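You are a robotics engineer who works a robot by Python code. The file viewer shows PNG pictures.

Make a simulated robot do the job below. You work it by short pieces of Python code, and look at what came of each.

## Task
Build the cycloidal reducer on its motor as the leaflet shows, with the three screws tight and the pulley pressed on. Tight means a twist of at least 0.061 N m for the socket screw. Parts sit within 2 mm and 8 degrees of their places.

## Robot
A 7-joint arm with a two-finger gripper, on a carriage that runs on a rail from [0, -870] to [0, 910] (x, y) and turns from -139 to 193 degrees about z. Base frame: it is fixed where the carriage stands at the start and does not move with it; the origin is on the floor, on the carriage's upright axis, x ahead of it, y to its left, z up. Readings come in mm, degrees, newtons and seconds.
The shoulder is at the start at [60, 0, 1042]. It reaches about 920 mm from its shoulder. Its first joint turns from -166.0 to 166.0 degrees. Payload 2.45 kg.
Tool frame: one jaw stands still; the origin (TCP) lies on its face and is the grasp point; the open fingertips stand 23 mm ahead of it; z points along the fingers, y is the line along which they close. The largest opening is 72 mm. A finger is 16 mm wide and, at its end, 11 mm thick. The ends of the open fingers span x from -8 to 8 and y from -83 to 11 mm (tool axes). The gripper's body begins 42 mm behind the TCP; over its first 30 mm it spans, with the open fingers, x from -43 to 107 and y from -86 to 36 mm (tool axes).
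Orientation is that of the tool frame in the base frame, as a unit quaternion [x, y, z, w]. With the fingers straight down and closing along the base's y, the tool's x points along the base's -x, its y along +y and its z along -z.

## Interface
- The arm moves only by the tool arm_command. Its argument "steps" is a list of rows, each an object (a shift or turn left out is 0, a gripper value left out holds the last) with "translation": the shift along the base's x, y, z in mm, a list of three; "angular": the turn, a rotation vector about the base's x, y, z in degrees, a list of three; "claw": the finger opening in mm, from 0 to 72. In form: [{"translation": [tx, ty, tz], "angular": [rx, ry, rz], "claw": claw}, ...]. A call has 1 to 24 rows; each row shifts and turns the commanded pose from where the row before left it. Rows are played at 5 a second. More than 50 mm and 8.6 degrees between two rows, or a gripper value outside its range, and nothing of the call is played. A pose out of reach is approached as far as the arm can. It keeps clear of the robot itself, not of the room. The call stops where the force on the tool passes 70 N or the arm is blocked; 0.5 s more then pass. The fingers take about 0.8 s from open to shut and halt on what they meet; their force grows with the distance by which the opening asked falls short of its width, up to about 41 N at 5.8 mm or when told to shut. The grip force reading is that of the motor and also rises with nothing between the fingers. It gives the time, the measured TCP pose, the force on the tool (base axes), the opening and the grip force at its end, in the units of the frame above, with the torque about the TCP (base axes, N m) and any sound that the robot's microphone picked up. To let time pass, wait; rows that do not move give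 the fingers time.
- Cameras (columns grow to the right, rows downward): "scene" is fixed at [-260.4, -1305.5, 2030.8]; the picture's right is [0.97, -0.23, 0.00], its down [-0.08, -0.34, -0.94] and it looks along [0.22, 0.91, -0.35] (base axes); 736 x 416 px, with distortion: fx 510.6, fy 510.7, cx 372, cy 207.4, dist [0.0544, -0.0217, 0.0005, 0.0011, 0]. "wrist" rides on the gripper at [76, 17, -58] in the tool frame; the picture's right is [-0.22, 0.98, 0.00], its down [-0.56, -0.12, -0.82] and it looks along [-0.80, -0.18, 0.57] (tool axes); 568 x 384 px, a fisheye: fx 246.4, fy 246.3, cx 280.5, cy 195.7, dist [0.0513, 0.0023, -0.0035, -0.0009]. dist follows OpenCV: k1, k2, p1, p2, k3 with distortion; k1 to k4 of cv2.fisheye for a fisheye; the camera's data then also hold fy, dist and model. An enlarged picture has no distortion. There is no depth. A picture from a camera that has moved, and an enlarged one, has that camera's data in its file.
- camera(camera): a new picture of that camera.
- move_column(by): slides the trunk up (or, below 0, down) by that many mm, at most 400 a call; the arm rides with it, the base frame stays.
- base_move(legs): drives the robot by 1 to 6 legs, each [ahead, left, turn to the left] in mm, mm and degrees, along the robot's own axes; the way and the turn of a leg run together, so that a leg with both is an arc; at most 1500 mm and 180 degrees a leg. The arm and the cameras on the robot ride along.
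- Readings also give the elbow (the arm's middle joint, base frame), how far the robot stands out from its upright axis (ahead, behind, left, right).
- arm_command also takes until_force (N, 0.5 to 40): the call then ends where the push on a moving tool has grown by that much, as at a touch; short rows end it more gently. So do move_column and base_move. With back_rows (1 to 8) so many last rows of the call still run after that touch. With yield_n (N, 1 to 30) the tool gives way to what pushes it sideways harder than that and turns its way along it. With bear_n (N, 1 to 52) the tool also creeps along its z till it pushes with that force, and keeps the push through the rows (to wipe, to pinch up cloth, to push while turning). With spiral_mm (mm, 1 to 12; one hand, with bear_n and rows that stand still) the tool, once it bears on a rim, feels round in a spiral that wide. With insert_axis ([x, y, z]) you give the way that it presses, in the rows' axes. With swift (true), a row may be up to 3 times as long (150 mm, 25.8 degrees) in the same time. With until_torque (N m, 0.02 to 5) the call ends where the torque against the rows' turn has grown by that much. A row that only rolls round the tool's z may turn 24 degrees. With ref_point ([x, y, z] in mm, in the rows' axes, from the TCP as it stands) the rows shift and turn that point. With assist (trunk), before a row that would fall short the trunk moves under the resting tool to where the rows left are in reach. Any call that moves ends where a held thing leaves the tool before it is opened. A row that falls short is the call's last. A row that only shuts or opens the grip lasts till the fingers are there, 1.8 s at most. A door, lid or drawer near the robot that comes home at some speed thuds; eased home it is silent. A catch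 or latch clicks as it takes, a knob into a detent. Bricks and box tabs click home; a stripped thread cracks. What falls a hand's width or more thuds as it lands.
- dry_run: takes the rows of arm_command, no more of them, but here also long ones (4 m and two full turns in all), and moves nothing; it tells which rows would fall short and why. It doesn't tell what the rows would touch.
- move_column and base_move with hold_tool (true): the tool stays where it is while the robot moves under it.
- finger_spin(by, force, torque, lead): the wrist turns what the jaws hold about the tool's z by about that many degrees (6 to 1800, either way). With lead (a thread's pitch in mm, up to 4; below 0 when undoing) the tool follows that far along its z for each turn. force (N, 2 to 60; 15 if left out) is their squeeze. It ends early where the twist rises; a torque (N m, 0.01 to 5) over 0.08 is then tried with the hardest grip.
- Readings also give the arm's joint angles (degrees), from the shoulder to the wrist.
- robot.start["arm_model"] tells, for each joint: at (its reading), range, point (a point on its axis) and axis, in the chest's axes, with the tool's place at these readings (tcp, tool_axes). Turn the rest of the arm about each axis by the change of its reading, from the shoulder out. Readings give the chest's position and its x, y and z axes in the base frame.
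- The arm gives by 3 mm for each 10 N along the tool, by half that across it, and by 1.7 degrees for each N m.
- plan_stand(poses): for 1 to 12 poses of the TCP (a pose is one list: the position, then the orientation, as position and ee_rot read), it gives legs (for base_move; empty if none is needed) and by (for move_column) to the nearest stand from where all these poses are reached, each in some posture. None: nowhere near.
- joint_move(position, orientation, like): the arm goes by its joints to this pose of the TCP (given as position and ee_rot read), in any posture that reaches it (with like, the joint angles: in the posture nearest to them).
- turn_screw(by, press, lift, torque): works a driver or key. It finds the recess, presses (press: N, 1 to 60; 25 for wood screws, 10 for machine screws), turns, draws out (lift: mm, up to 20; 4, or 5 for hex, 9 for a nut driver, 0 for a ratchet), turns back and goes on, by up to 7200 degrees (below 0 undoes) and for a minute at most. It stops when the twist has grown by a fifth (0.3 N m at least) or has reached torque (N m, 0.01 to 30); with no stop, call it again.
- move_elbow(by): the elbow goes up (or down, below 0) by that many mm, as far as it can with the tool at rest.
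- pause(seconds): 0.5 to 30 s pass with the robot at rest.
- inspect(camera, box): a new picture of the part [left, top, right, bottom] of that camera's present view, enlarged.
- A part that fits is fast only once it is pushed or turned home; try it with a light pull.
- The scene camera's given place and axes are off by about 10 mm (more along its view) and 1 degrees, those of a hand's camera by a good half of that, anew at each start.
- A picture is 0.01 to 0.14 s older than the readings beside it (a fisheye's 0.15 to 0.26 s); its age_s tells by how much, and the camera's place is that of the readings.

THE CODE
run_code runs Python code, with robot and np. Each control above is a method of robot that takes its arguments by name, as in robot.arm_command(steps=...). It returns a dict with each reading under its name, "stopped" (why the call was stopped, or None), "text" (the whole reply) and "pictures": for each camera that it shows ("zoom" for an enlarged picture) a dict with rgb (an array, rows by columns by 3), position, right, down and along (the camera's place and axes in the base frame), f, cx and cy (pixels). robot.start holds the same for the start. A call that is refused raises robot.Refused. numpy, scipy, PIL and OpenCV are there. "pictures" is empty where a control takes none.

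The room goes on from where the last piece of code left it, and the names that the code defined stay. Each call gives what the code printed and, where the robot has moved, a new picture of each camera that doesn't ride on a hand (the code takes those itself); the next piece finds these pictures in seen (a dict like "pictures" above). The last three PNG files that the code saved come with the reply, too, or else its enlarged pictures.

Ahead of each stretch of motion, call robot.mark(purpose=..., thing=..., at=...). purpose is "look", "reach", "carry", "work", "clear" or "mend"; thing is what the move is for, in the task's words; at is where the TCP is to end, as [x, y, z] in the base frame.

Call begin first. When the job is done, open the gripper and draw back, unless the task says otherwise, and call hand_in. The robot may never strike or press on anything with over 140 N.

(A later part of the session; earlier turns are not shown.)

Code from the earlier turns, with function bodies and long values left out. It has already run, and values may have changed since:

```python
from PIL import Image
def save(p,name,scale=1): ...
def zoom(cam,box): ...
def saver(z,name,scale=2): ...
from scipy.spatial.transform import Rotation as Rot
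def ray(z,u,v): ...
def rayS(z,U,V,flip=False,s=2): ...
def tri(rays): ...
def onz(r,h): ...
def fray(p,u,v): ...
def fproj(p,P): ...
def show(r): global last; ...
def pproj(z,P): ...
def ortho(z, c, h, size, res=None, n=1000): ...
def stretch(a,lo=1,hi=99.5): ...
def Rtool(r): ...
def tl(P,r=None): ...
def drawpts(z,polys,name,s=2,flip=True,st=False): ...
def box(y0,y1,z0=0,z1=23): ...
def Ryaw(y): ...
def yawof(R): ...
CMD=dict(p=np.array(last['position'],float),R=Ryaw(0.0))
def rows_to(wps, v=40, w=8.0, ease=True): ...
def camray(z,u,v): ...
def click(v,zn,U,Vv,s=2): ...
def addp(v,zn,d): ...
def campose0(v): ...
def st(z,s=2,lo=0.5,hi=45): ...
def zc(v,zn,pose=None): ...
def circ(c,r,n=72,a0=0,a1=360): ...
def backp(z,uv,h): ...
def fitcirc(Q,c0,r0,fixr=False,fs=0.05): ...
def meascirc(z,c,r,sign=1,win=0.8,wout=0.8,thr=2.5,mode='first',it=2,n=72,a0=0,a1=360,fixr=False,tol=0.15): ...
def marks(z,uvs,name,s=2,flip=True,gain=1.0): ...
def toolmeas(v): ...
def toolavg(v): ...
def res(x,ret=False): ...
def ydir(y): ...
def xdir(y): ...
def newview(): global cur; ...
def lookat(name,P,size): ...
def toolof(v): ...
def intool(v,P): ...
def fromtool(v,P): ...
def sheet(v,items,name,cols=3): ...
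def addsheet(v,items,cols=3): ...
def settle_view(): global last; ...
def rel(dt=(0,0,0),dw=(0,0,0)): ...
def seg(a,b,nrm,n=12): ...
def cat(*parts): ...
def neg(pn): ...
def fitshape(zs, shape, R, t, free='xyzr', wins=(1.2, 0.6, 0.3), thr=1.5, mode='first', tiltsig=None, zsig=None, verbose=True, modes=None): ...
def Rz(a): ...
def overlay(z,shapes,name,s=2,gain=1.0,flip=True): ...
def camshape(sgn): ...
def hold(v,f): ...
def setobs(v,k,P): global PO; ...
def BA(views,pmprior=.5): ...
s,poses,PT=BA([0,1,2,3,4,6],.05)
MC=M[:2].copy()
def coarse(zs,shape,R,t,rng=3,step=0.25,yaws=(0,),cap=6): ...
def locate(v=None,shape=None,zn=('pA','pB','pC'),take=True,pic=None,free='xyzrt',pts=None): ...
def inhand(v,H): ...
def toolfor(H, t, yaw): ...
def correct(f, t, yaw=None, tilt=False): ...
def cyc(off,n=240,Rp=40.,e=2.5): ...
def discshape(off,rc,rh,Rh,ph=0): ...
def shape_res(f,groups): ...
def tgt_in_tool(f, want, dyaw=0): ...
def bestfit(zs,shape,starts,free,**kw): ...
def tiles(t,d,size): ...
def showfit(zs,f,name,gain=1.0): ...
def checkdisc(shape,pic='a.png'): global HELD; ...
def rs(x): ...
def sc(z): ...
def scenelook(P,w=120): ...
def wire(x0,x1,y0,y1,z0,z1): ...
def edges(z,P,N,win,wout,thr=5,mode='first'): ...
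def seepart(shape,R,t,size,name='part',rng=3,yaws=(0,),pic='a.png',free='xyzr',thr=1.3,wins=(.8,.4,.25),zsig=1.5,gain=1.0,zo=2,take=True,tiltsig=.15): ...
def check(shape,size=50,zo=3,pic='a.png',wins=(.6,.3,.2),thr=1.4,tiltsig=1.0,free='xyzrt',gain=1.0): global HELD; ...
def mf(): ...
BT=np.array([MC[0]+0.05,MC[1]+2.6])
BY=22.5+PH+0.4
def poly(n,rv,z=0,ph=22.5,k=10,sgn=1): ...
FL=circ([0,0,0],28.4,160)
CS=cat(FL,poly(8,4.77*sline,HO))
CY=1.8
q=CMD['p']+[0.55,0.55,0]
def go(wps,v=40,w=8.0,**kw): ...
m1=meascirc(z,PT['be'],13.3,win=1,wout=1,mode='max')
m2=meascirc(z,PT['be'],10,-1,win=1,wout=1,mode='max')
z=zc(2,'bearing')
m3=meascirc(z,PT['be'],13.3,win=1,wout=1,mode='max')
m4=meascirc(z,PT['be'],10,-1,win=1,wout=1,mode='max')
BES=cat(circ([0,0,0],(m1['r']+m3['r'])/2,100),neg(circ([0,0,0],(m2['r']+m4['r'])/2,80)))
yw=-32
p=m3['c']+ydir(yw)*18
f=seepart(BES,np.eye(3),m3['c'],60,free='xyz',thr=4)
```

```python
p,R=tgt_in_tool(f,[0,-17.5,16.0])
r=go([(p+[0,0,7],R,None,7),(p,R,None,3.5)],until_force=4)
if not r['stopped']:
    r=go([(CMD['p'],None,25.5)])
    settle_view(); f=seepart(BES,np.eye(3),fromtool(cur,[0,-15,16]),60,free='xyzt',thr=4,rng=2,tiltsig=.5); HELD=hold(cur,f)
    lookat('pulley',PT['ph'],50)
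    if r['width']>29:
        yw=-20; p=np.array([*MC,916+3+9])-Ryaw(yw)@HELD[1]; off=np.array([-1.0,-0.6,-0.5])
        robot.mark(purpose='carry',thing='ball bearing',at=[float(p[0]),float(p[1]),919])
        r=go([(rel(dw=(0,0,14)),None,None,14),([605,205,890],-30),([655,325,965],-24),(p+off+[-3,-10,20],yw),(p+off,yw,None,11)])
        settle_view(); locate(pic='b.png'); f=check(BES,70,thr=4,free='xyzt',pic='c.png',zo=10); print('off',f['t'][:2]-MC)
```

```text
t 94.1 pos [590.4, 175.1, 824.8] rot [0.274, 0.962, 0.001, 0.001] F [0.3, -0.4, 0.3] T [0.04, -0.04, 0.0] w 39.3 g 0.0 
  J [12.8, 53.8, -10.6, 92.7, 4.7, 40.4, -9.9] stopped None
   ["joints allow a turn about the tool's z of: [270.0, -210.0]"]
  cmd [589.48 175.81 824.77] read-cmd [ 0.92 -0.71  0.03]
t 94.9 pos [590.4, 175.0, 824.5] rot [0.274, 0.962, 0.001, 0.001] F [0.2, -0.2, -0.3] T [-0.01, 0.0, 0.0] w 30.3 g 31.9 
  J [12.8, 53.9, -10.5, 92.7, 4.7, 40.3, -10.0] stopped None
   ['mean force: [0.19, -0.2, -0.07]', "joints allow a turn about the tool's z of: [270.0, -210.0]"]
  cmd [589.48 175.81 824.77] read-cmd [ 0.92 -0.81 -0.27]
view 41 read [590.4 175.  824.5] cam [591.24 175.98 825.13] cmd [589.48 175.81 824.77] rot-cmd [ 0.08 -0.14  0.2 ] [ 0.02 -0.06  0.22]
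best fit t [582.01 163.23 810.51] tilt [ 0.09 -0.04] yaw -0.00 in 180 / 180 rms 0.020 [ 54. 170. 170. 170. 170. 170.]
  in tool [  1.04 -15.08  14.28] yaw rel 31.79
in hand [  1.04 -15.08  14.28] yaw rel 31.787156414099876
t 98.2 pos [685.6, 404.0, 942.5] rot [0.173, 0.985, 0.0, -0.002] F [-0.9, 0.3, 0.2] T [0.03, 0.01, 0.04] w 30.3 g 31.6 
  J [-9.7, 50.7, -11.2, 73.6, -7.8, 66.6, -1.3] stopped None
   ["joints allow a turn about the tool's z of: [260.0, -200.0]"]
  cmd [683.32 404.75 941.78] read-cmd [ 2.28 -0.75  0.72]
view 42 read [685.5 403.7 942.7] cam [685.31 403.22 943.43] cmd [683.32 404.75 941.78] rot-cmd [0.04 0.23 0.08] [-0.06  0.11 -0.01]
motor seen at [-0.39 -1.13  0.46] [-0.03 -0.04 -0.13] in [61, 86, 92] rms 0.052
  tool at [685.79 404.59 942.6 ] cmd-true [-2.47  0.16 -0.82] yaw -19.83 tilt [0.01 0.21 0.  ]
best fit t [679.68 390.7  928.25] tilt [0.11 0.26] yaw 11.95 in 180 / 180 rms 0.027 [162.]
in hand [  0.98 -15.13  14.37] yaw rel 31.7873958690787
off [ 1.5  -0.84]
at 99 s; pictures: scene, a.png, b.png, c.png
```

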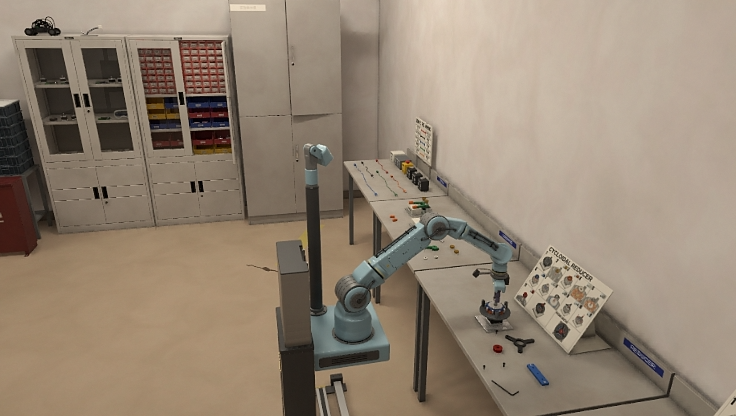

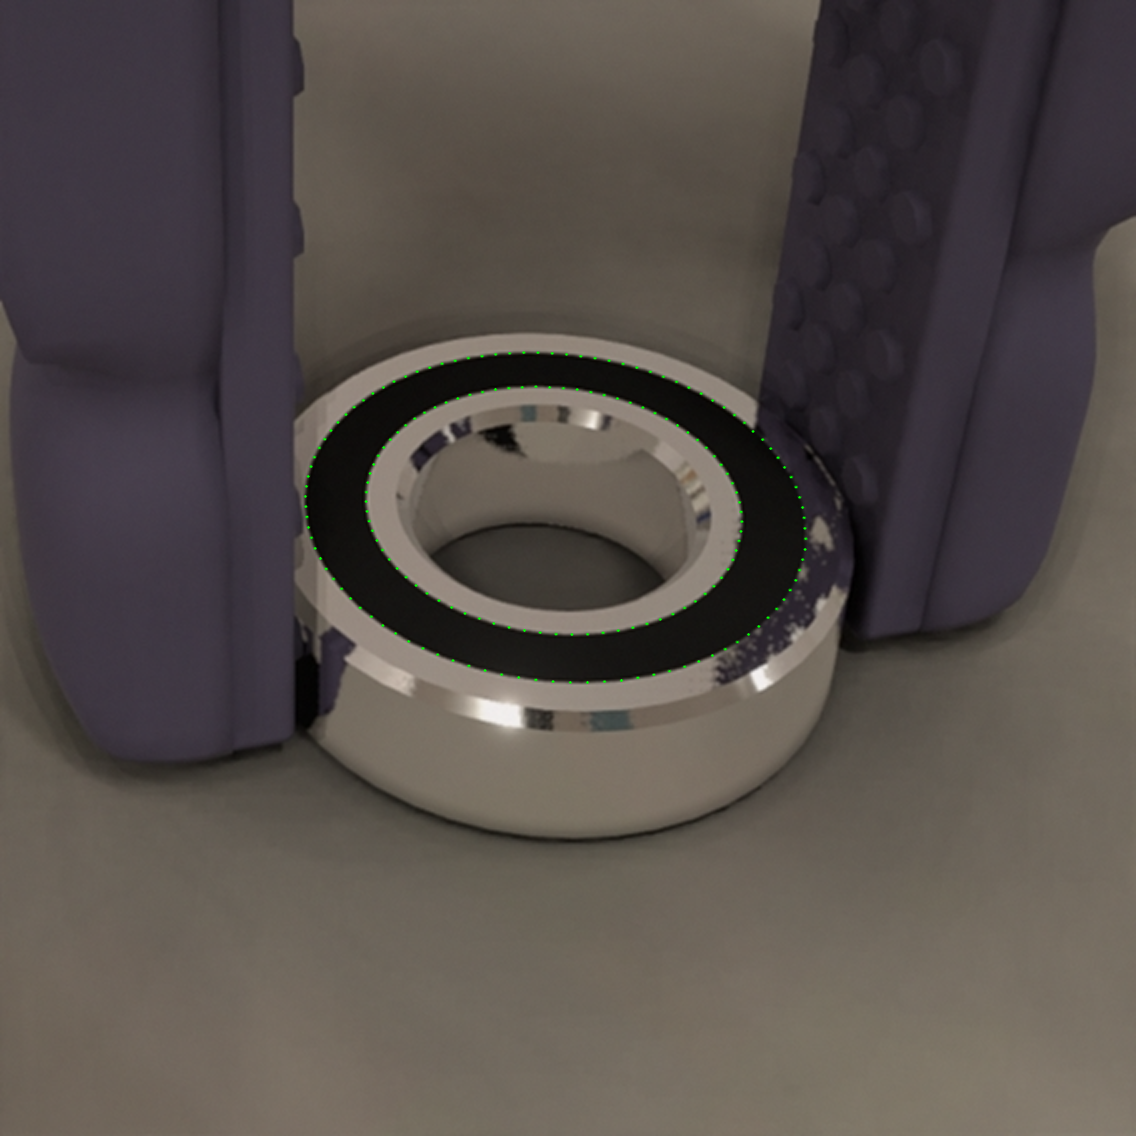

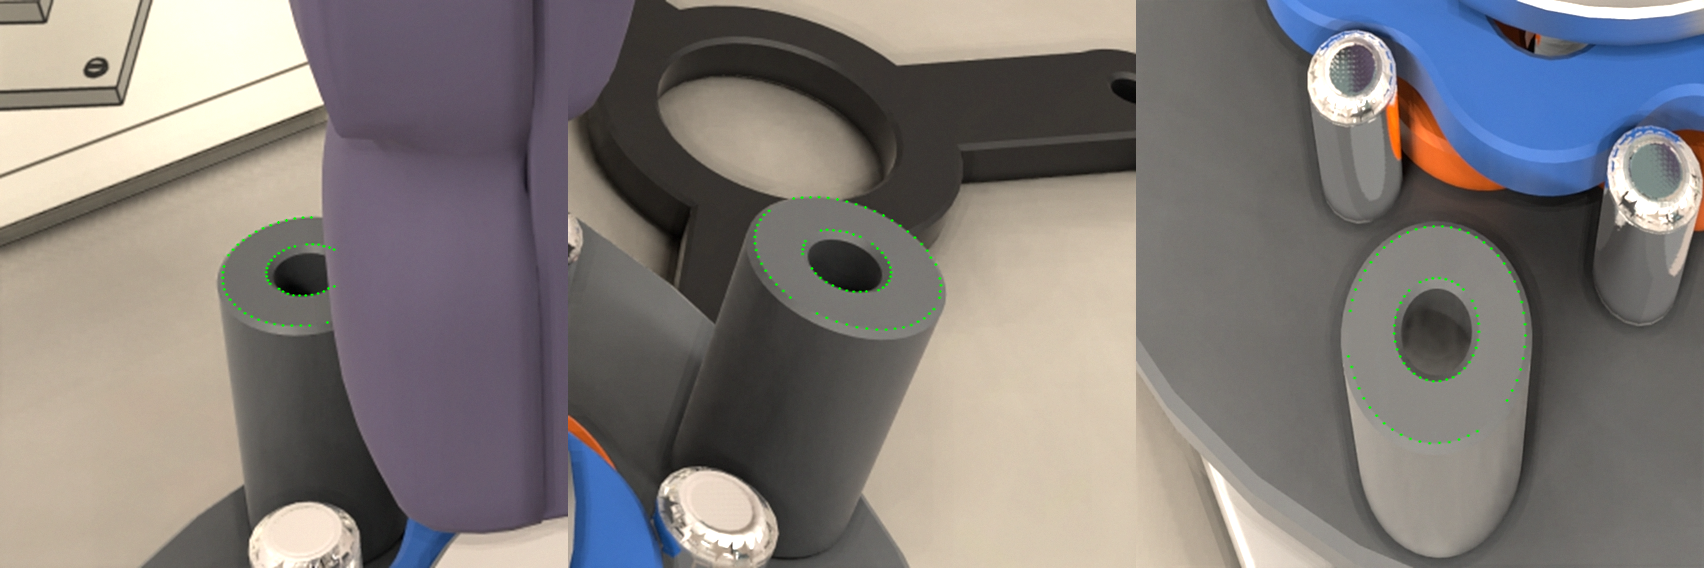

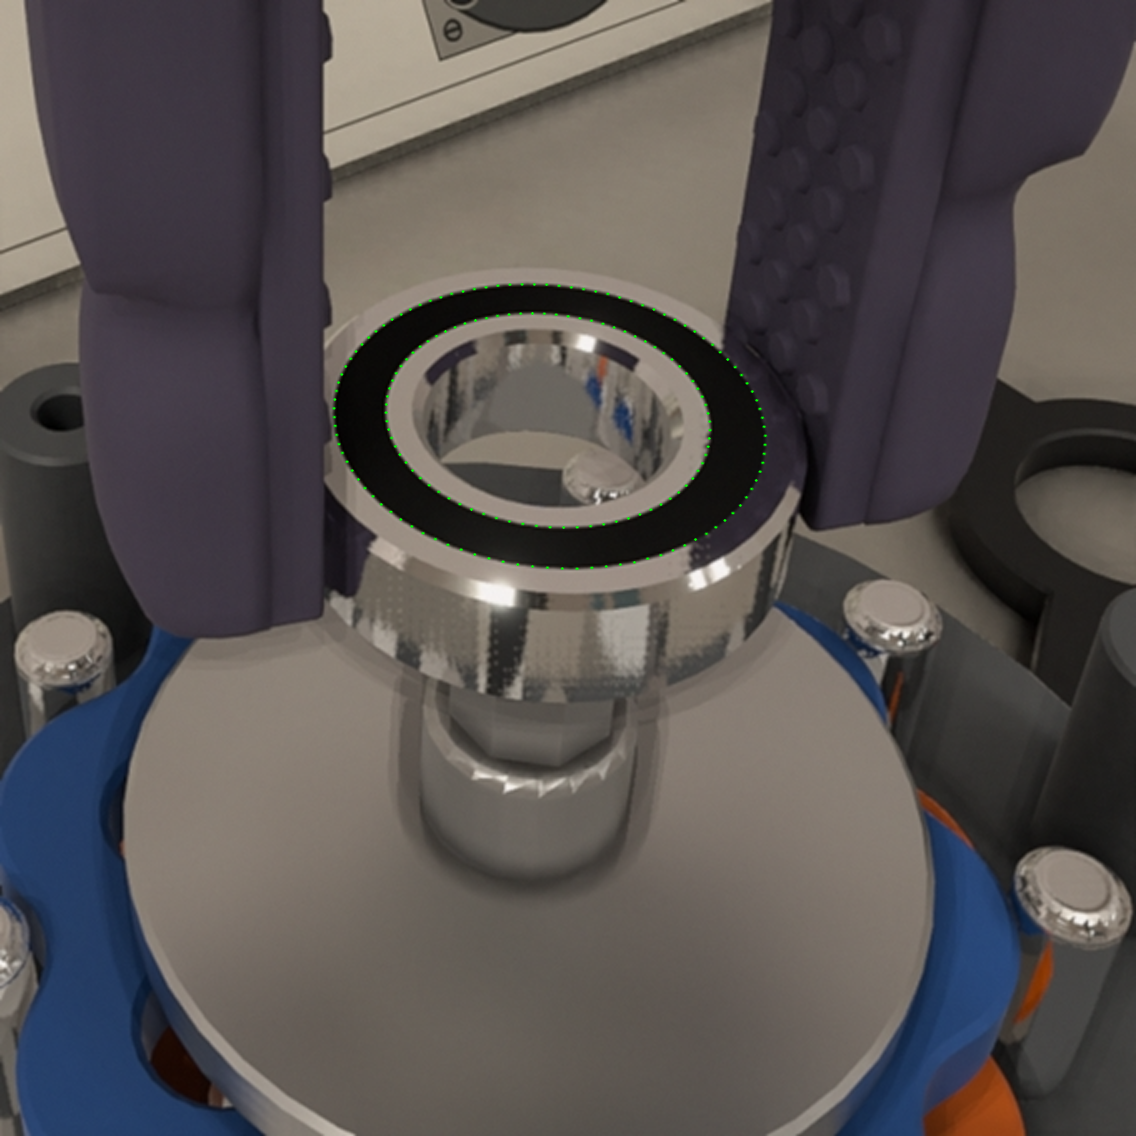

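```python
z=lookat('flange',[*MC,894],85); ff=bestfit(z,FL,[(np.eye(3),np.array([*MC,893.8])+d) for d in ([0,0,0],[.4,0,0],[-.4,0,0])],'xyzt',wins=(.8,.4,.25),thr=1.3,tiltsig=1); CC=ff['t'][:2].copy(); ZF=ff['t'][2]; print(CC-MC)
d=CC-f['t'][:2]
q=CMD['p']+[d[0]*0.75,d[1]*0.75,0]
r=go([(q+[0,0,-2],None),(q+[0,0,-14],None,None,4)],until_force=4)
settle_view(); locate(); f=check(BES,70,thr=4,free='xyzt',zo=8); print('off',f['t'][:2]-CC,mf())
```

```text
best fit t [678.09 391.23 893.2 ] tilt [-0.04 -0.14] yaw 0.00 in 99 / 109 rms 0.031 [86. 79. 88.]
[-0.09 -0.31]
t 100.1 pos [684.3, 404.1, 929.3] rot [0.173, 0.985, 0.0, -0.002] F [-0.3, 0.2, -0.2] T [-0.03, -0.04, 0.0] w 30.3 g 32.6 
  J [-9.7, 51.5, -11.0, 74.6, -7.0, 64.4, -0.7] stopped None
   ["joints allow a turn about the tool's z of: [260.0, -200.0]"]
  cmd [682.13 405.15 927.78] read-cmd [ 2.17 -1.05  1.52]
view 43 read [684.4 404.1 929.5] cam [684.26 405.7  929.32] cmd [682.13 405.15 927.78] rot-cmd [0.04 0.23 0.08] [-0.01  0.16  0.01]
motor seen at [ 0.41 -0.51 -0.04] [ 0.26  0.2  -0.02] in [30, 28, 91] rms 0.050
  tool at [683.8  405.56 929.41] cmd-true [-1.67 -0.41 -1.64] yaw -19.93 tilt [-0.24 -0.01 -0.  ]
best fit t [677.71 391.63 915.13] tilt [-0.19  0.07] yaw 11.85 in 180 / 180 rms 0.028 [161.]
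in hand [  0.99 -15.12  14.34] yaw rel 31.78660650416284
off [-0.38  0.39] ['mean force: [0.13, -0.02, -0.36]']
at 101 s; pictures: scene, a.png
```

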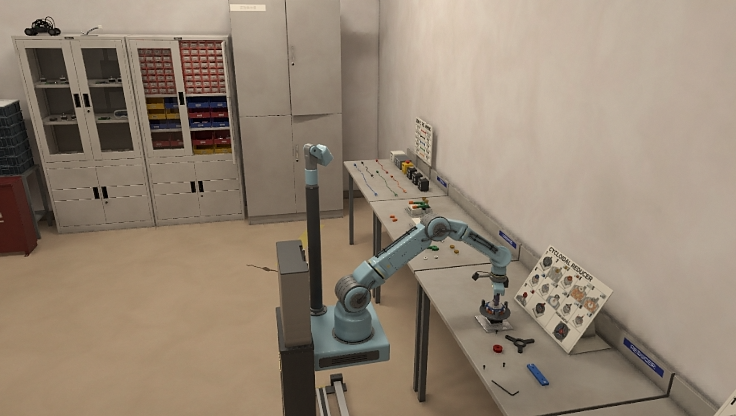

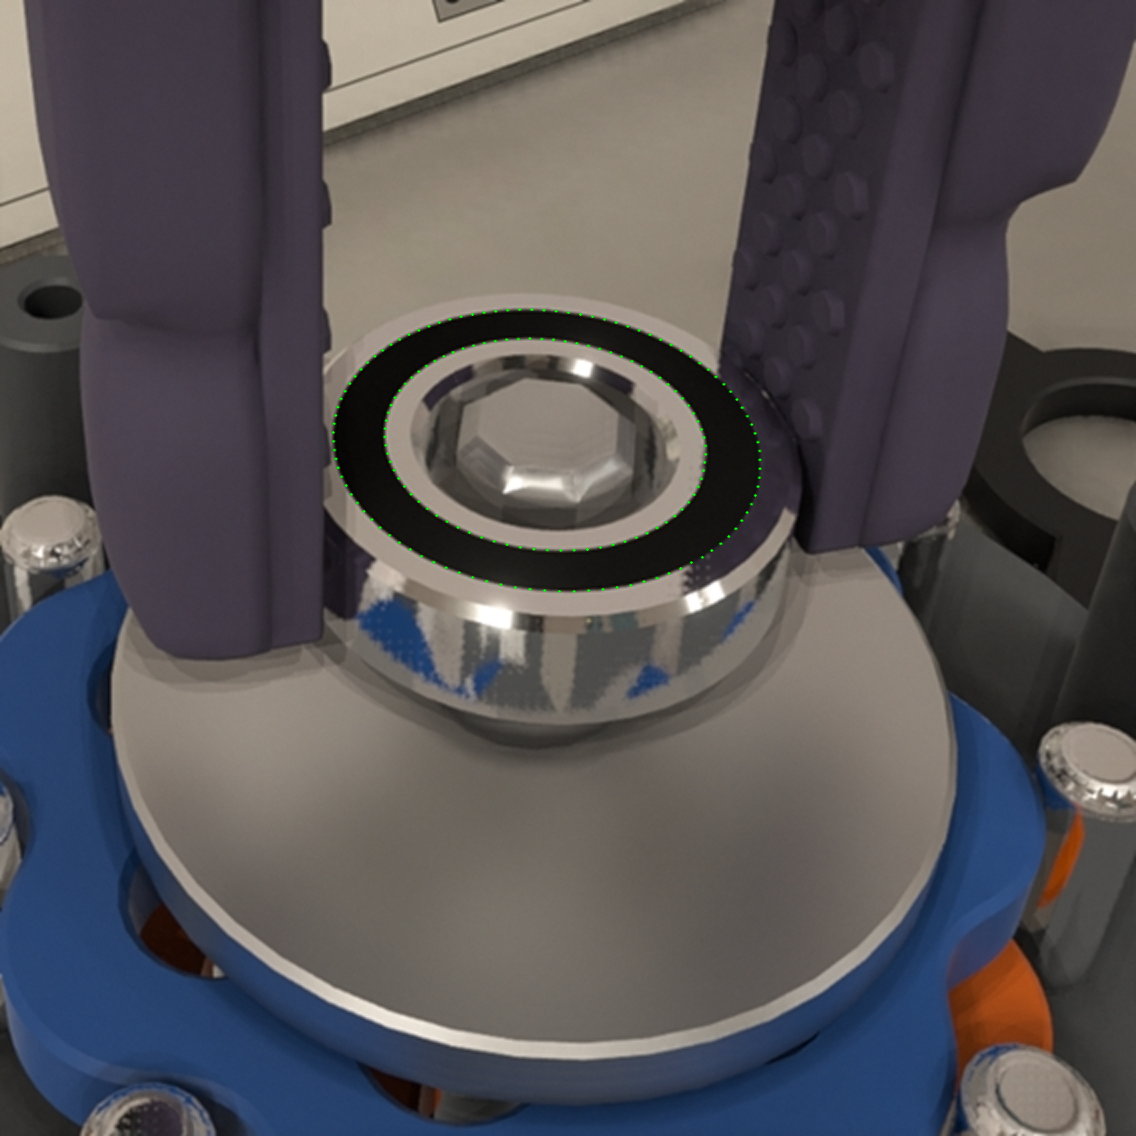

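```python
q=CMD['p']+[0.2,-0.2,0]
r=go([(q+[0,0,-1],None),(q+[0,0,-14.3],None,None,2.3)],until_force=6)
settle_view(); locate(); f=check(BES,70,thr=4,free='xyzt',zo=4); print('off',f['t'][:2]-CC,mf())
z=lookat('flange',[*MC,894],85); ff=bestfit(z,FL,[(np.eye(3),np.array([*MC,893.4])+d) for d in ([0,0,0],[.4,0,0],[-.4,0,0])],'xyzt',wins=(.8,.4,.25),thr=1.3,tiltsig=1); print('bearing top over flange',f['t'][2]-ff['t'][2])
```

```text
t 102.4 pos [684.1, 404.0, 915.4] rot [0.173, 0.985, 0.0, -0.001] F [0.2, 0.9, 3.8] T [0.0, 0.04, -0.02] w 30.3 g 32.3 
  J [-9.6, 52.4, -10.8, 75.0, -6.3, 62.7, -0.2] stopped None
   ["joints allow a turn about the tool's z of: [260.0, -200.0]"]
  cmd [682.33 404.95 913.48] read-cmd [ 1.77 -0.95  1.92]
view 44 read [684.1 404.1 915.4] cam [684.26 405.69 916.93] cmd [682.33 404.95 913.48] rot-cmd [0.02 0.11 0.08] [-0.01  0.16  0.01]
motor seen at [-0.03 -0.62 -0.37] [ 0.04  0.02 -0.11] in [51, 91, 92] rms 0.050
  tool at [684.18 405.54 916.53] cmd-true [-1.85 -0.59 -3.05] yaw -19.85 tilt [-0.04  0.12  0.  ]
best fit t [678.07 391.68 902.23] tilt [-0.    0.02] yaw 11.94 in 149 / 154 rms 0.031 [132.]
in hand [  1.02 -15.09  14.32] yaw rel 31.78699730370151
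off [-0.02  0.45] ['mean force: [-0.51, 0.08, 4.27]']
best fit t [678.12 391.21 893.08] tilt [0.01 0.02] yaw -0.00 in 86 / 98 rms 0.029 [78. 77. 78.]
bearing top over flange 9.147933746055173
at 103 s; pictures: scene, a.png
```

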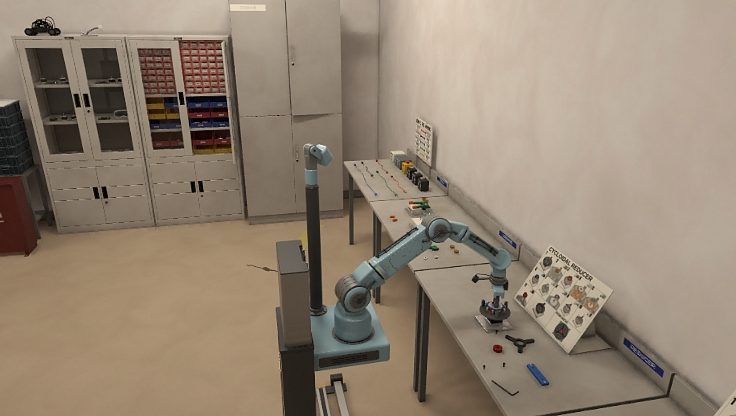

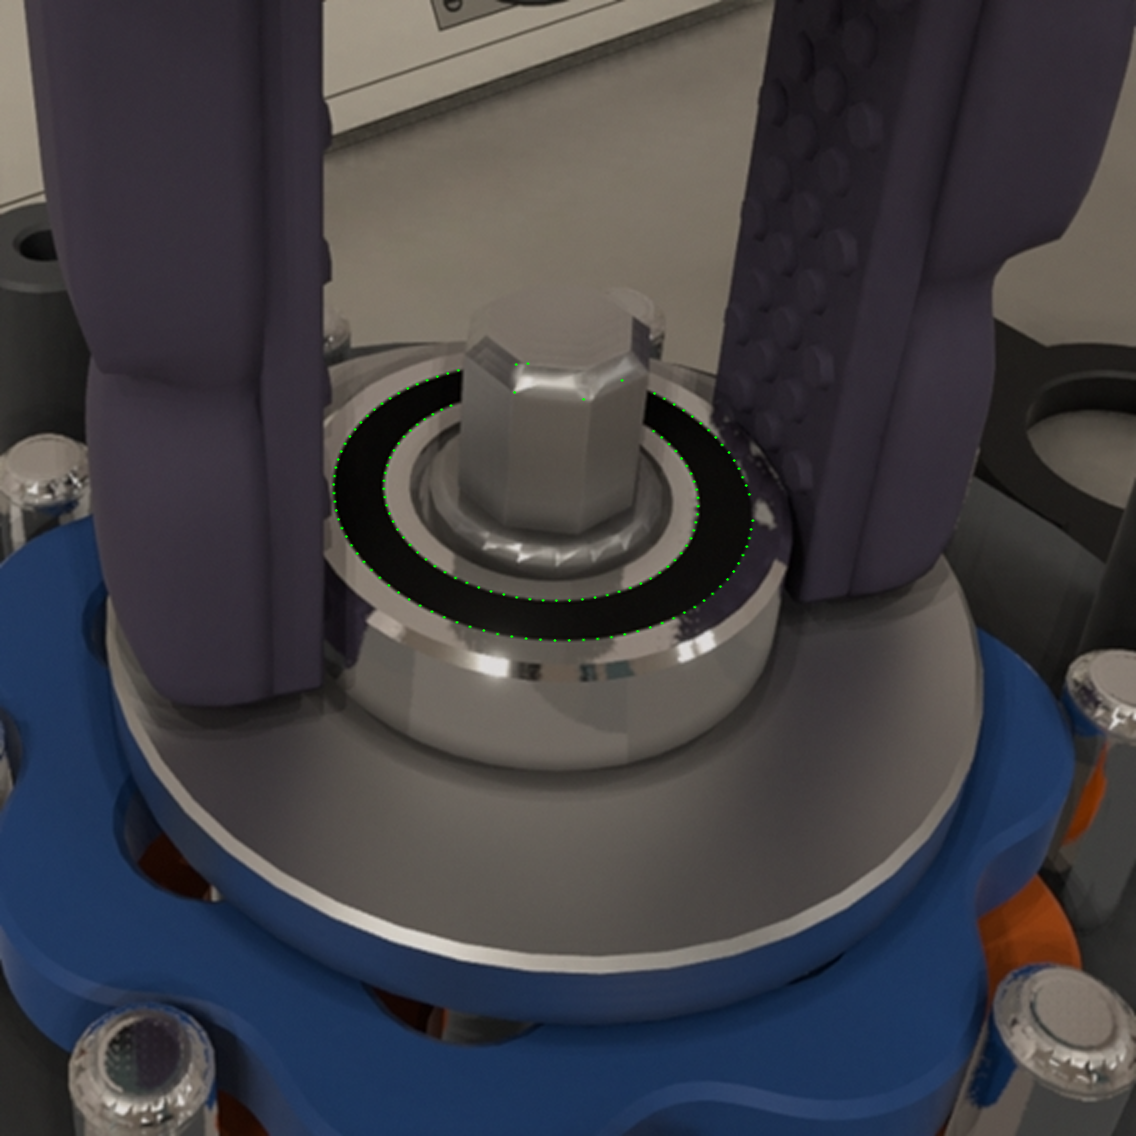

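```python
zs=tiles([*BT,887.1],24,58); fB=bestfit(zs,cyc(5.05),[(Rz(BY+a),np.array([*BT,887.1])+d) for a in (0,1.5) for d in ([0,0,0],[.4,0,0],[-.4,0,0])],'xyzr',wins=(.7,.4,.25,.2),thr=1.2); print(fB['t'][:2]-MC,fB['yaw']-22.5)
z=lookat('spider',[718,238,809],150); saver(z,'b.png')
a=ortho(zc(2,'spider'),[718.2,238.5],809.5,130); Image.fromarray(np.clip(a*1.8,0,255).astype(np.uint8)).save('a.png')
```

```text
best fit t [678.46 393.69 886.82] tilt [0. 0.] yaw 23.50 in 112 / 139 rms 0.050 [77. 72. 85. 75. 79. 66.]
[0.28 2.15] 0.9955283752463053
at 103 s; pictures: b.png, a.png
```

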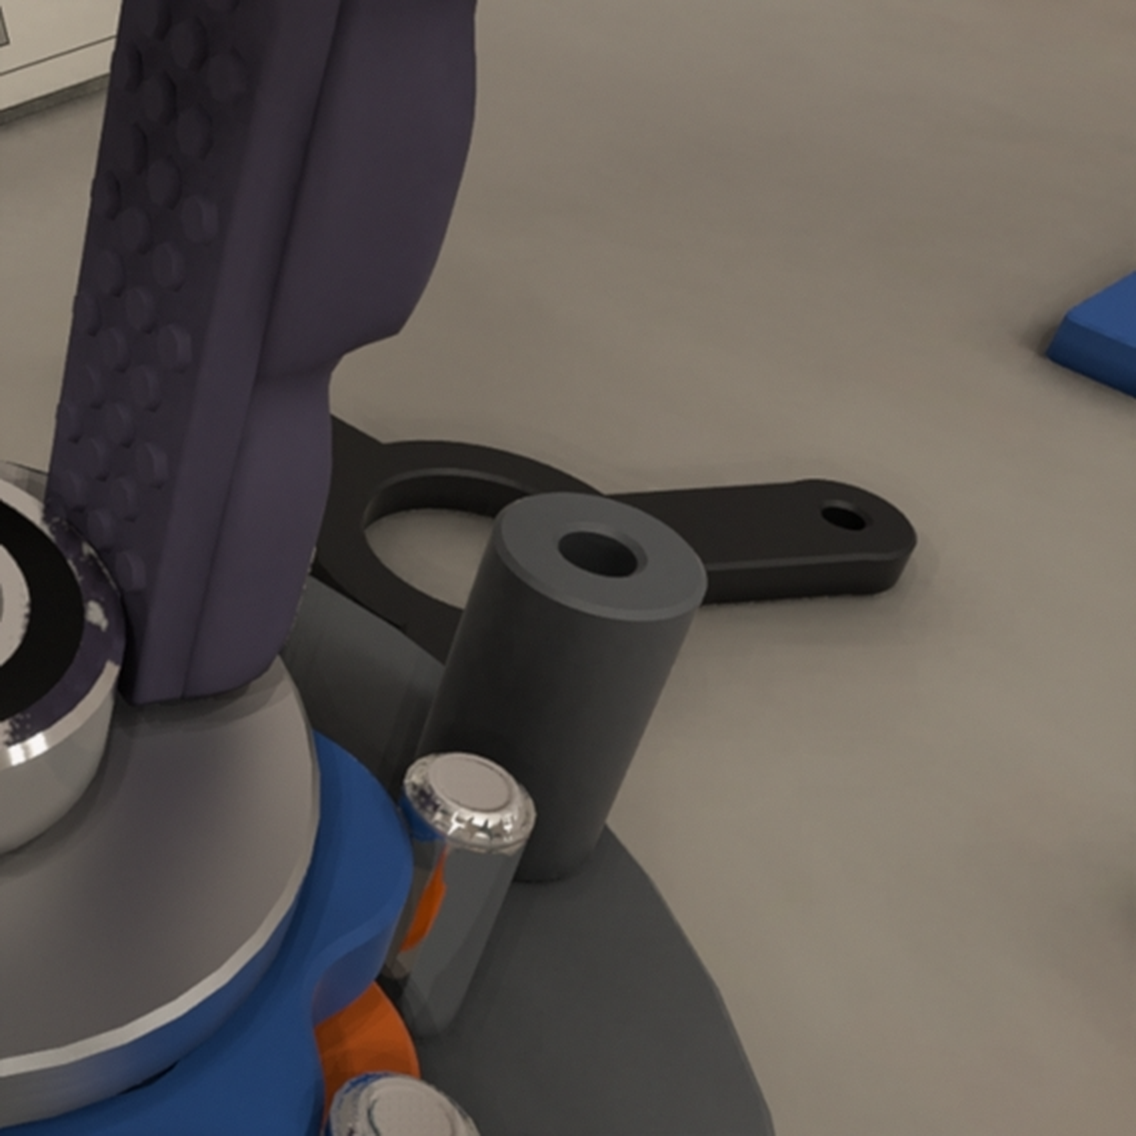

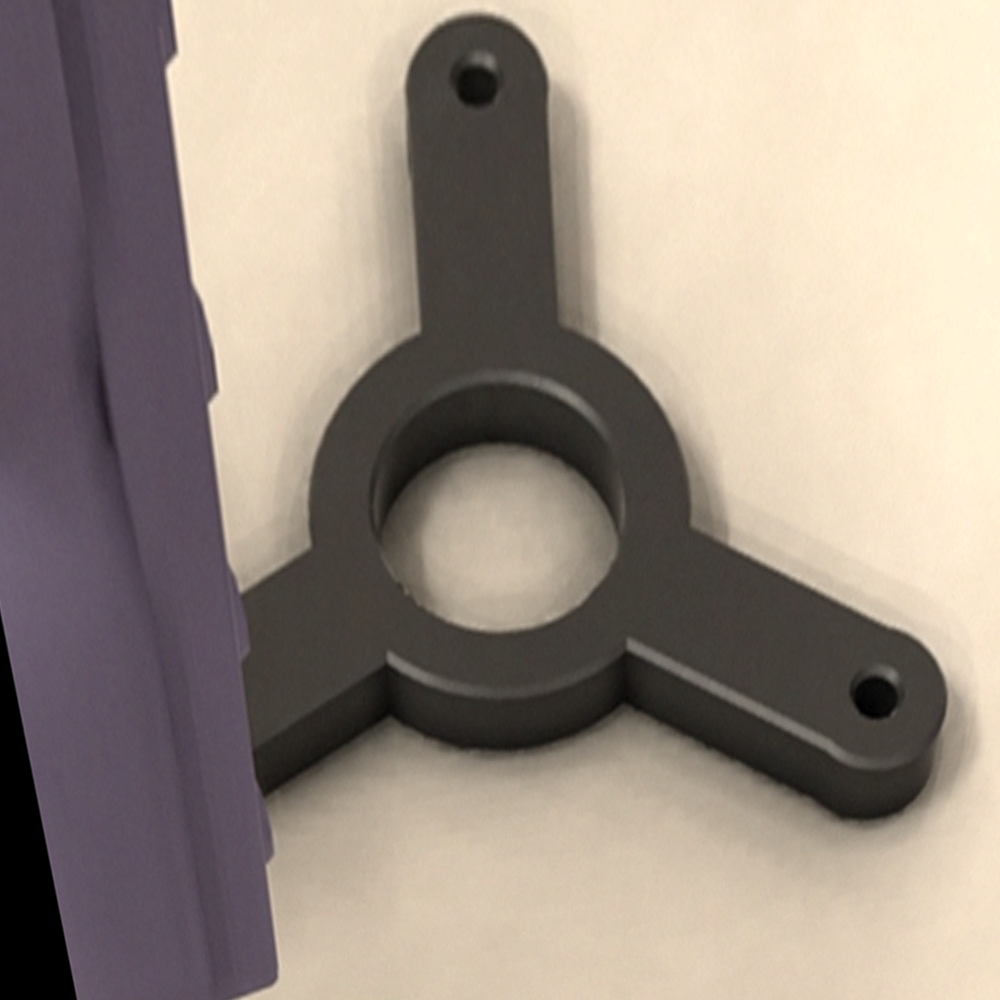

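```python
def rot2(pn,a): return pn[0]@Rz(a).T,pn[1]@Rz(a).T
def spshape(ro=24.3,hw=8.3,re=8.6,rb=16.95,rh=3.45):
    one=cat(circ([0,0,0],ro,24,26,94),seg([27,hw,0],[49,hw,0],[0,1,0],16),seg([27,-hw,0],[49,-hw,0],[0,-1,0],16),circ([55,0,0],re,24,-90,90),neg(circ([55,0,0],rh,24)),neg(circ([0,0,0],rb,30,0,120)))
    return cat(*[rot2(one,a) for a in (0,120,240)])
SG=[(n,k) for a in range(3) for n,k in (('ro',24),('hw',32),('re',24),('rh',24),('rb',30))]
SS=spshape()
fs_=bestfit(zc(2,'spider'),SS,[(Rz(3.1),np.array([718.2,238.5,809.5]))],'xyr',wins=(1,.6,.4),thr=1.2)
robot.mark(purpose='clear',thing='ball bearing',at=[684,406,945])
r=go([(rel(dw=(0,0,1.2)),None,37),(rel((0,1.5,0),(0,0,2)),None,37),(rel((0,1.5,0),(0,0,10)),None,37),(rel((0,1.5,0),(0,0,35)),None,40,25)])
yw=fs_['yaw']; p=fs_['t']+ydir(yw)*27-xdir(yw)*5.5; p[2]=809.5+23+5
robot.mark(purpose='reach',thing='three-armed bracket',at=[float(p[0]),float(p[1]),827])
r=go([([712,320,950],-6,56),(p+[0,8,85],yw),(p+[0,0,20],yw),(p,yw,None,10)])
settle_view()
def sptiles(t,R):
    return [lookat('hub',t,75)]+[lookat(f'arm{i}',t+R@Rz(120*i)@[47,0,0],50) for i in range(3)]
zs=sptiles(fs_['t'],fs_['R']); R,t=coarse(zs,SS,fs_['R'],fs_['t'],4,.25)
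f=bestfit(zs,SS,[(R,t),(R,t+[.5,0,0]),(R,t-[.5,0,0]),(R,t+[-1,0,1]),(R,t+[1,0,-1])],'xyzr',wins=(.8,.5,.35),thr=1.0); showfit(zs,f,'a.png',1.6); shape_res(f,SG); print(intool(cur,f['t']))
```

```text
best fit t [718.06 238.59 809.5 ] tilt [0. 0.] yaw 3.14 in 190 / 266 rms 0.064 [117.]
t 104.3 pos [685.6, 405.2, 948.4] rot [0.173, 0.985, 0.0, -0.001] F [0.6, 0.9, 0.6] T [0.01, 0.0, 0.0] w 39.8 g 0.1 
  J [-9.8, 50.2, -11.3, 73.4, -8.2, 67.4, -1.3] stopped None
   ["joints allow a turn about the tool's z of: [260.0, -200.0]"]
  cmd [682.84 406.36 948.48] read-cmd [ 2.76 -1.16 -0.08]
t 106.5 pos [724.0, 264.9, 836.4] rot [-0.031, 1.0, -0.001, 0.0] F [-0.5, -0.3, -0.1] T [0.02, -0.01, 0.03] w 56.2 g 0.1 
  J [6.6, 65.5, -4.0, 60.2, -12.9, 63.5, -31.4] stopped None
   ["joints allow a turn about the tool's z of: [250.0, -160.0]"]
  cmd [722.07 265.85 837.5 ] read-cmd [ 1.93 -0.95 -1.1 ]
view 45 read [723.8 264.9 836.5] cam [725.83 264.15 836.89] cmd [722.07 265.85 837.5 ] rot-cmd [-0.11 -0.    0.41] [-0.28 -0.1   0.45]
best fit t [717.72 237.17 809.58] tilt [0. 0.] yaw 2.98 in 480 / 549 rms 0.053 [344. 345. 345. 345. 346.]
ro 38 [-0.09 -0.07 -0.05]
hw 63 [-0.03 -0.01  0.01]
re 46 [-0.01  0.01  0.04]
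rh 44 [-0.17 -0.11 -0.06]
rb 45 [-0.05 -0.03 -0.03]
ro 24 [-0.07 -0.07 -0.05]
hw 57 [-0.03 -0.01  0.01]
re 23 [0.01 0.03 0.05]
rh 23 [-0.21 -0.13 -0.06]
rb 32 [-0.07 -0.03  0.02]
ro 26 [-0.09 -0.09 -0.07]
hw 49 [-0.03 -0.03 -0.03]
re 24 [-0.03 -0.01  0.02]
rh 22 [-0.17 -0.12 -0.05]
rb 33 [-0.09 -0.07 -0.05]
[  8.81 -26.76  27.2 ]
at 107 s; pictures: scene, a.png
```

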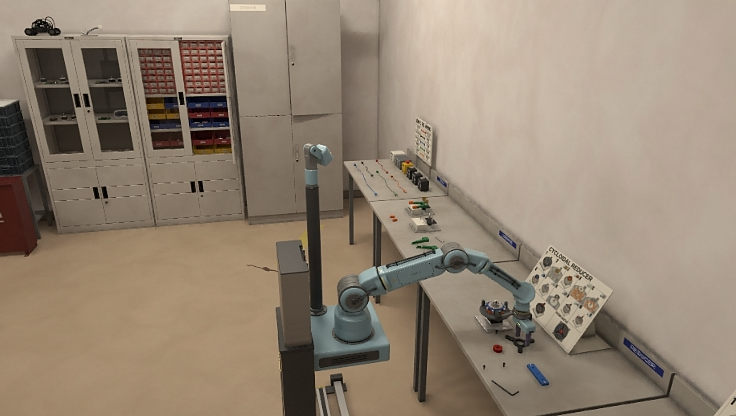

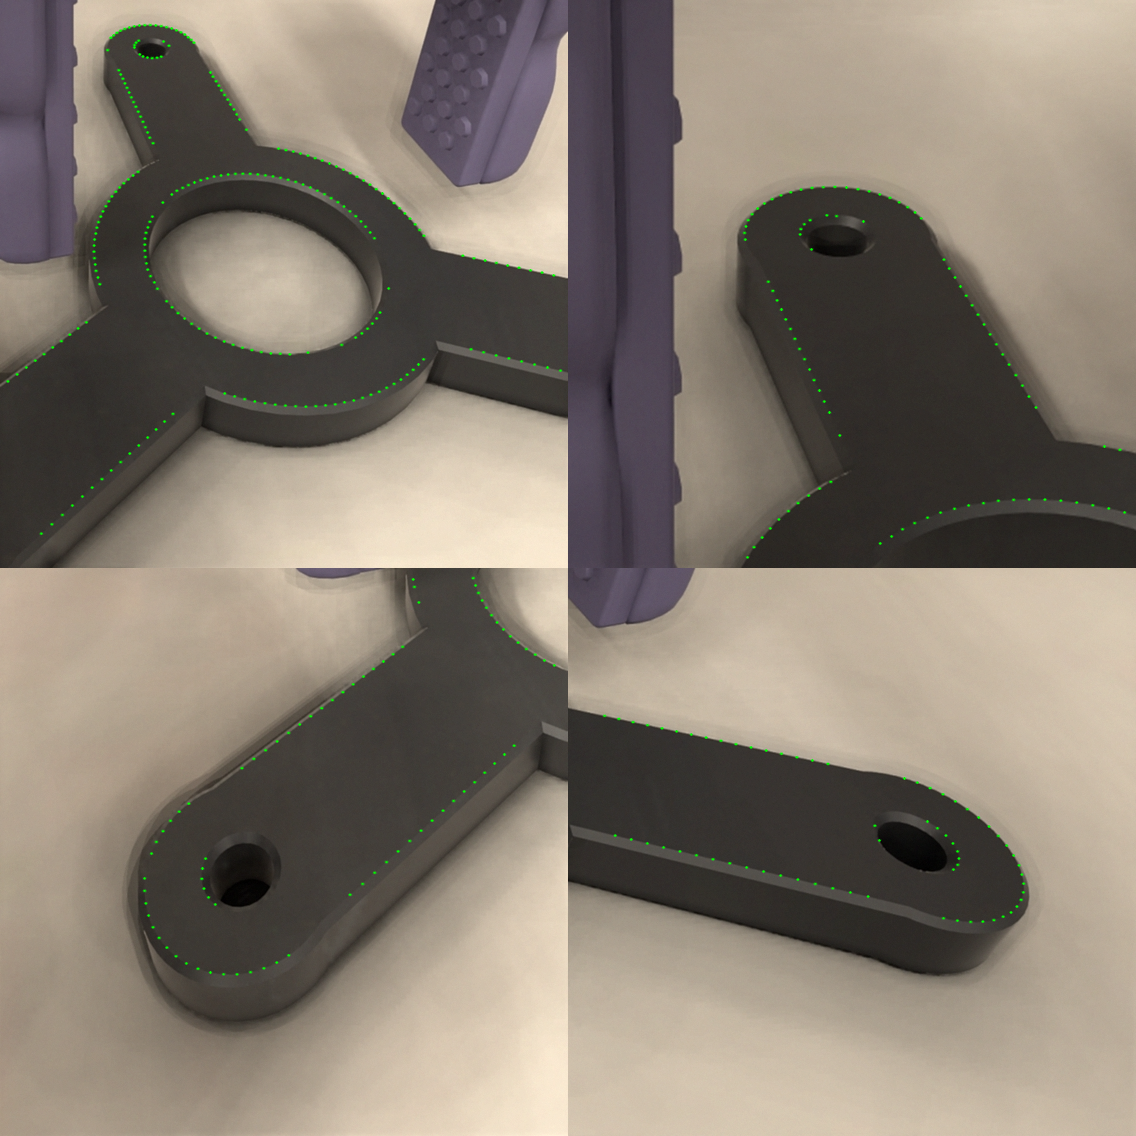

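```python
import inspect as _i
r=robot.camera(camera='wrist'); Image.fromarray(r['pictures']['wrist']['rgb']).resize((1136,768),Image.LANCZOS).save('a.png')
print(f['t'],f['yaw'],intool(cur,f['t']))
print(tgt_in_tool(f,[5.5,-26.2,17.5],-0.5))
```

```text
[717.72 237.17 809.58] 2.983463475353277 [  8.81 -26.76  27.2 ]
(array([719.05, 265.02, 827.8 ]), array([[-1.  , -0.05,  0.  ],
       [-0.05,  1.  ,  0.  ],
       [ 0.  ,  0.  , -1.  ]]))
at 107 s; pictures: a.png
```

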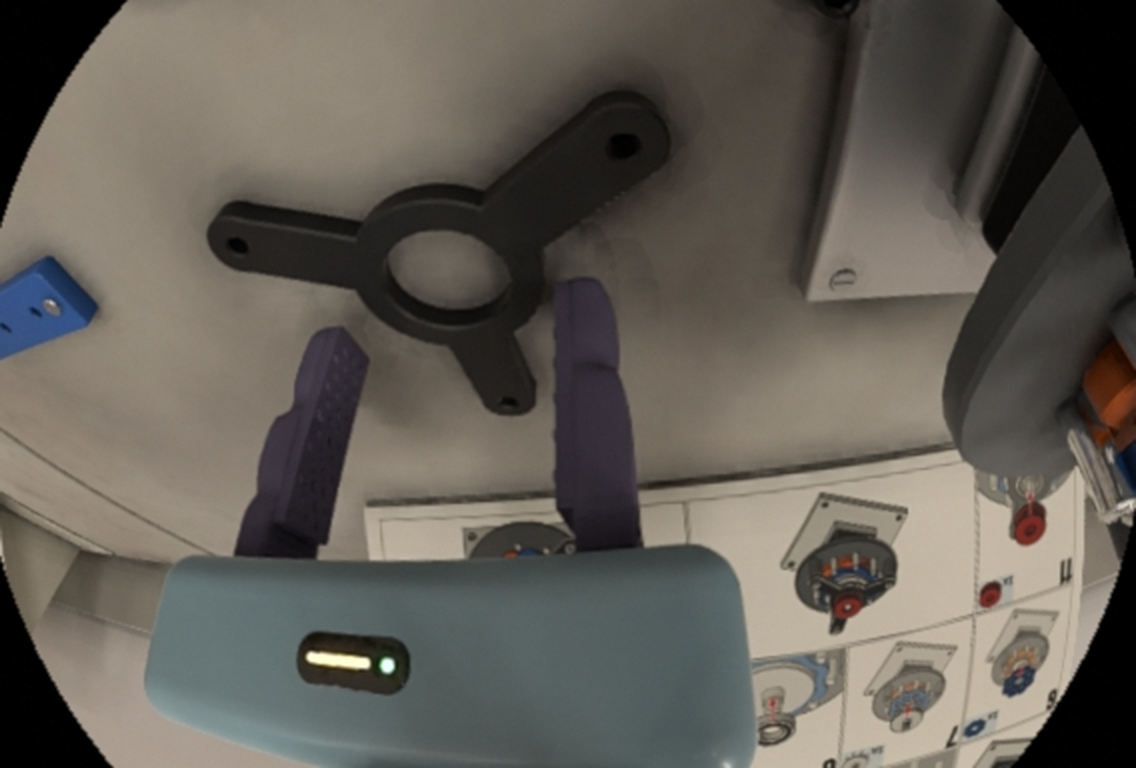

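```python
p,R=tgt_in_tool(f,[5.5,-26.6,17.8],-0.4)
robot.mark(purpose='reach',thing='three-armed bracket',at=[float(x) for x in p])
go([(np.r_[p[:2],CMD['p'][2]-3],R,None,5),(p,R,None,4)],until_force=4)
settle_view()
zs=sptiles(f['t'],f['R'])
R1,t1=coarse(zs,SS,f['R'],f['t'],3,.25,(0,))
f=bestfit(zs,SS,[(f['R'],f['t']),(R1,t1)],'xyzr',wins=(.8,.4,.25),thr=1.3,zsig=1.0)
print(intool(cur,f['t']),f['yaw']-yawof(toolof(cur)[0])); showfit(zs,f,'a.png',1.6)
```

```text
t 108.0 pos [720.9, 264.5, 827.4] rot [-0.027, 1.0, -0.001, 0.001] F [0.6, -0.4, 0.3] T [-0.01, 0.01, 0.02] w 56.2 g 0.1 
  J [6.7, 65.6, -4.0, 61.9, -12.2, 61.5, -30.4] stopped None
   ["joints allow a turn about the tool's z of: [250.0, -160.0]"]
  cmd [718.98 265.43 828.1 ] read-cmd [ 1.92 -0.93 -0.7 ]
view 46 read [720.8 264.5 827.4] cam [720.1  264.75 828.33] cmd [718.98 265.43 828.1 ] rot-cmd [-0.11 -0.12  0.35] [-0.37 -0.11  0.22]
best fit t [717.94 237.45 809.46] tilt [0. 0.] yaw 2.96 in 444 / 520 rms 0.059 [299. 299.]
[  3.97 -26.93  18.52] -0.06682458737991182
at 109 s; pictures: scene, a.png
```

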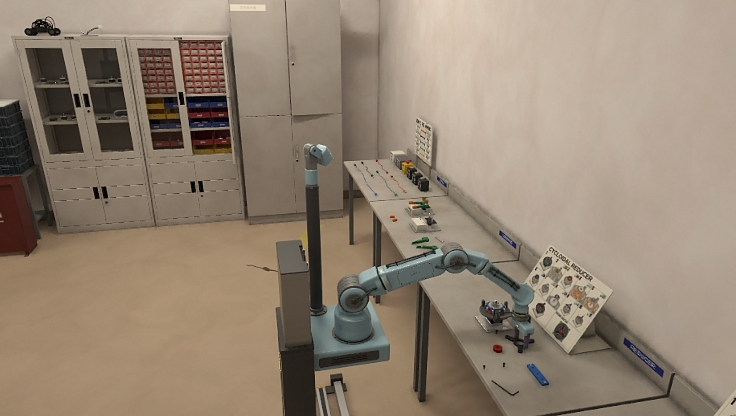

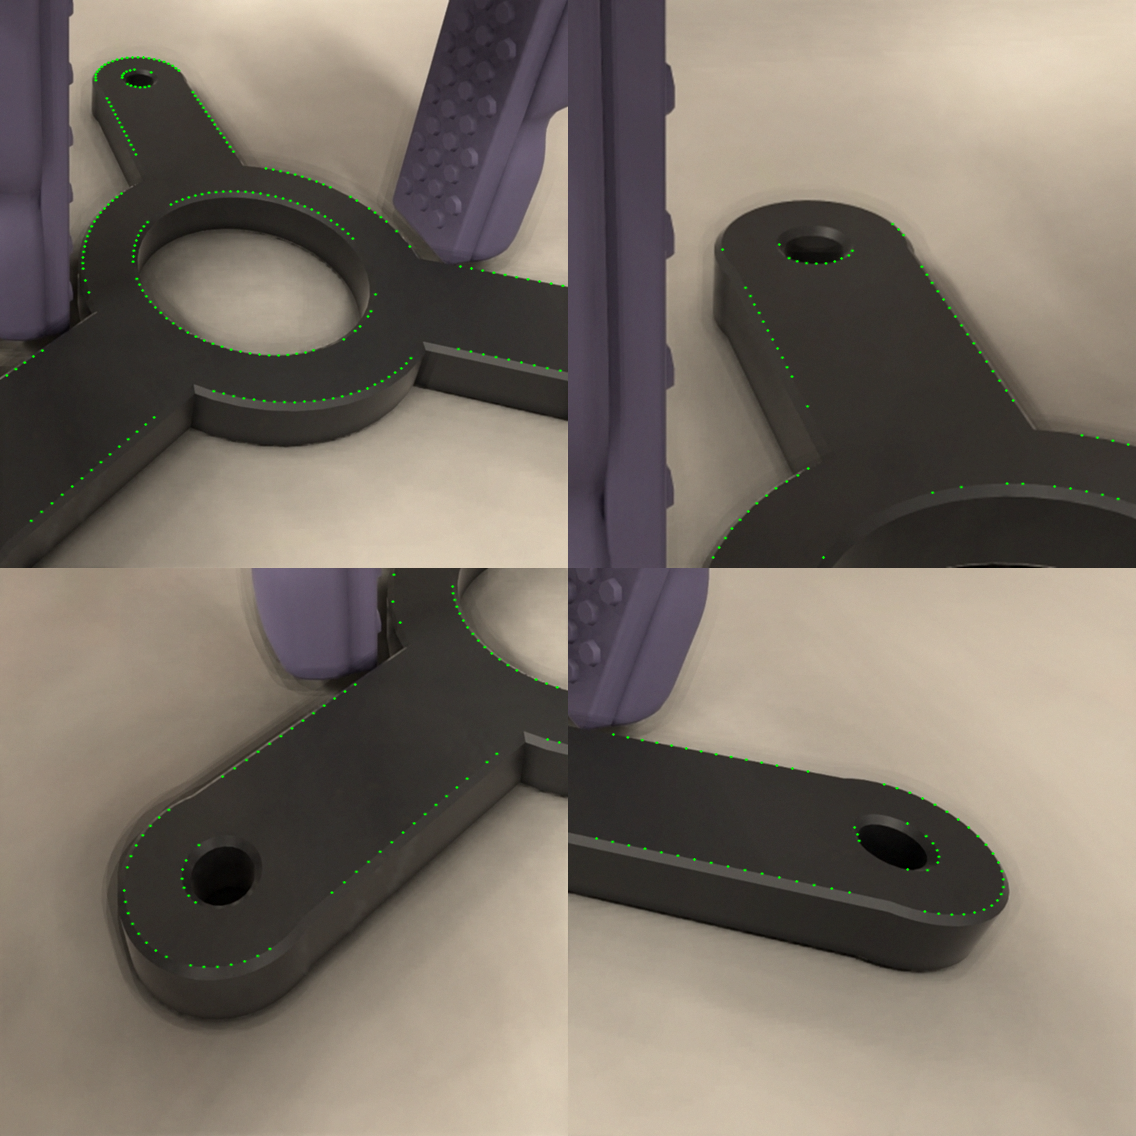

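```python
go([(rel((-0.8,-1.3,0.5)),None,52),(rel((-0.8,-1.3,0.5)),None,44)])
settle_view()
zs=sptiles(f['t'],f['R'])
R1,t1=coarse(zs,SS,f['R'],f['t'],3,.25,(0,))
f=bestfit(zs,SS,[(f['R'],f['t']),(R1,t1)],'xyzrt',wins=(.8,.4,.25),thr=1.3,zsig=1.0,tiltsig=1.0)
HELD=hold(cur,f); showfit(zs,f,'a.png',1.6)
```

```text
t 109.2 pos [720.5, 263.8, 827.6] rot [-0.027, 1.0, -0.001, 0.001] F [0.8, 0.2, 3.2] T [0.02, 0.07, -0.01] w 47.0 g 22.5 
  J [6.8, 65.8, -4.0, 61.2, -12.3, 62.0, -30.7] stopped None
   ["joints allow a turn about the tool's z of: [250.0, -160.0]"]
  cmd [719.84 264.17 827.6 ] read-cmd [ 0.66 -0.37  0.  ]
view 47 read [720.2 263.9 827.6] cam [721.7  262.24 827.91] cmd [719.84 264.17 827.6 ] rot-cmd [-0.11 -0.12  0.35] [-0.27 -0.04  0.13]
best fit t [717.24 239.24 808.94] tilt [-0.03 -0.  ] yaw 2.99 in 480 / 536 rms 0.057 [125. 330.]
in hand [  4.97 -23.54  18.89] yaw rel 0.004631692764708095
at 110 s; pictures: scene, a.png
```

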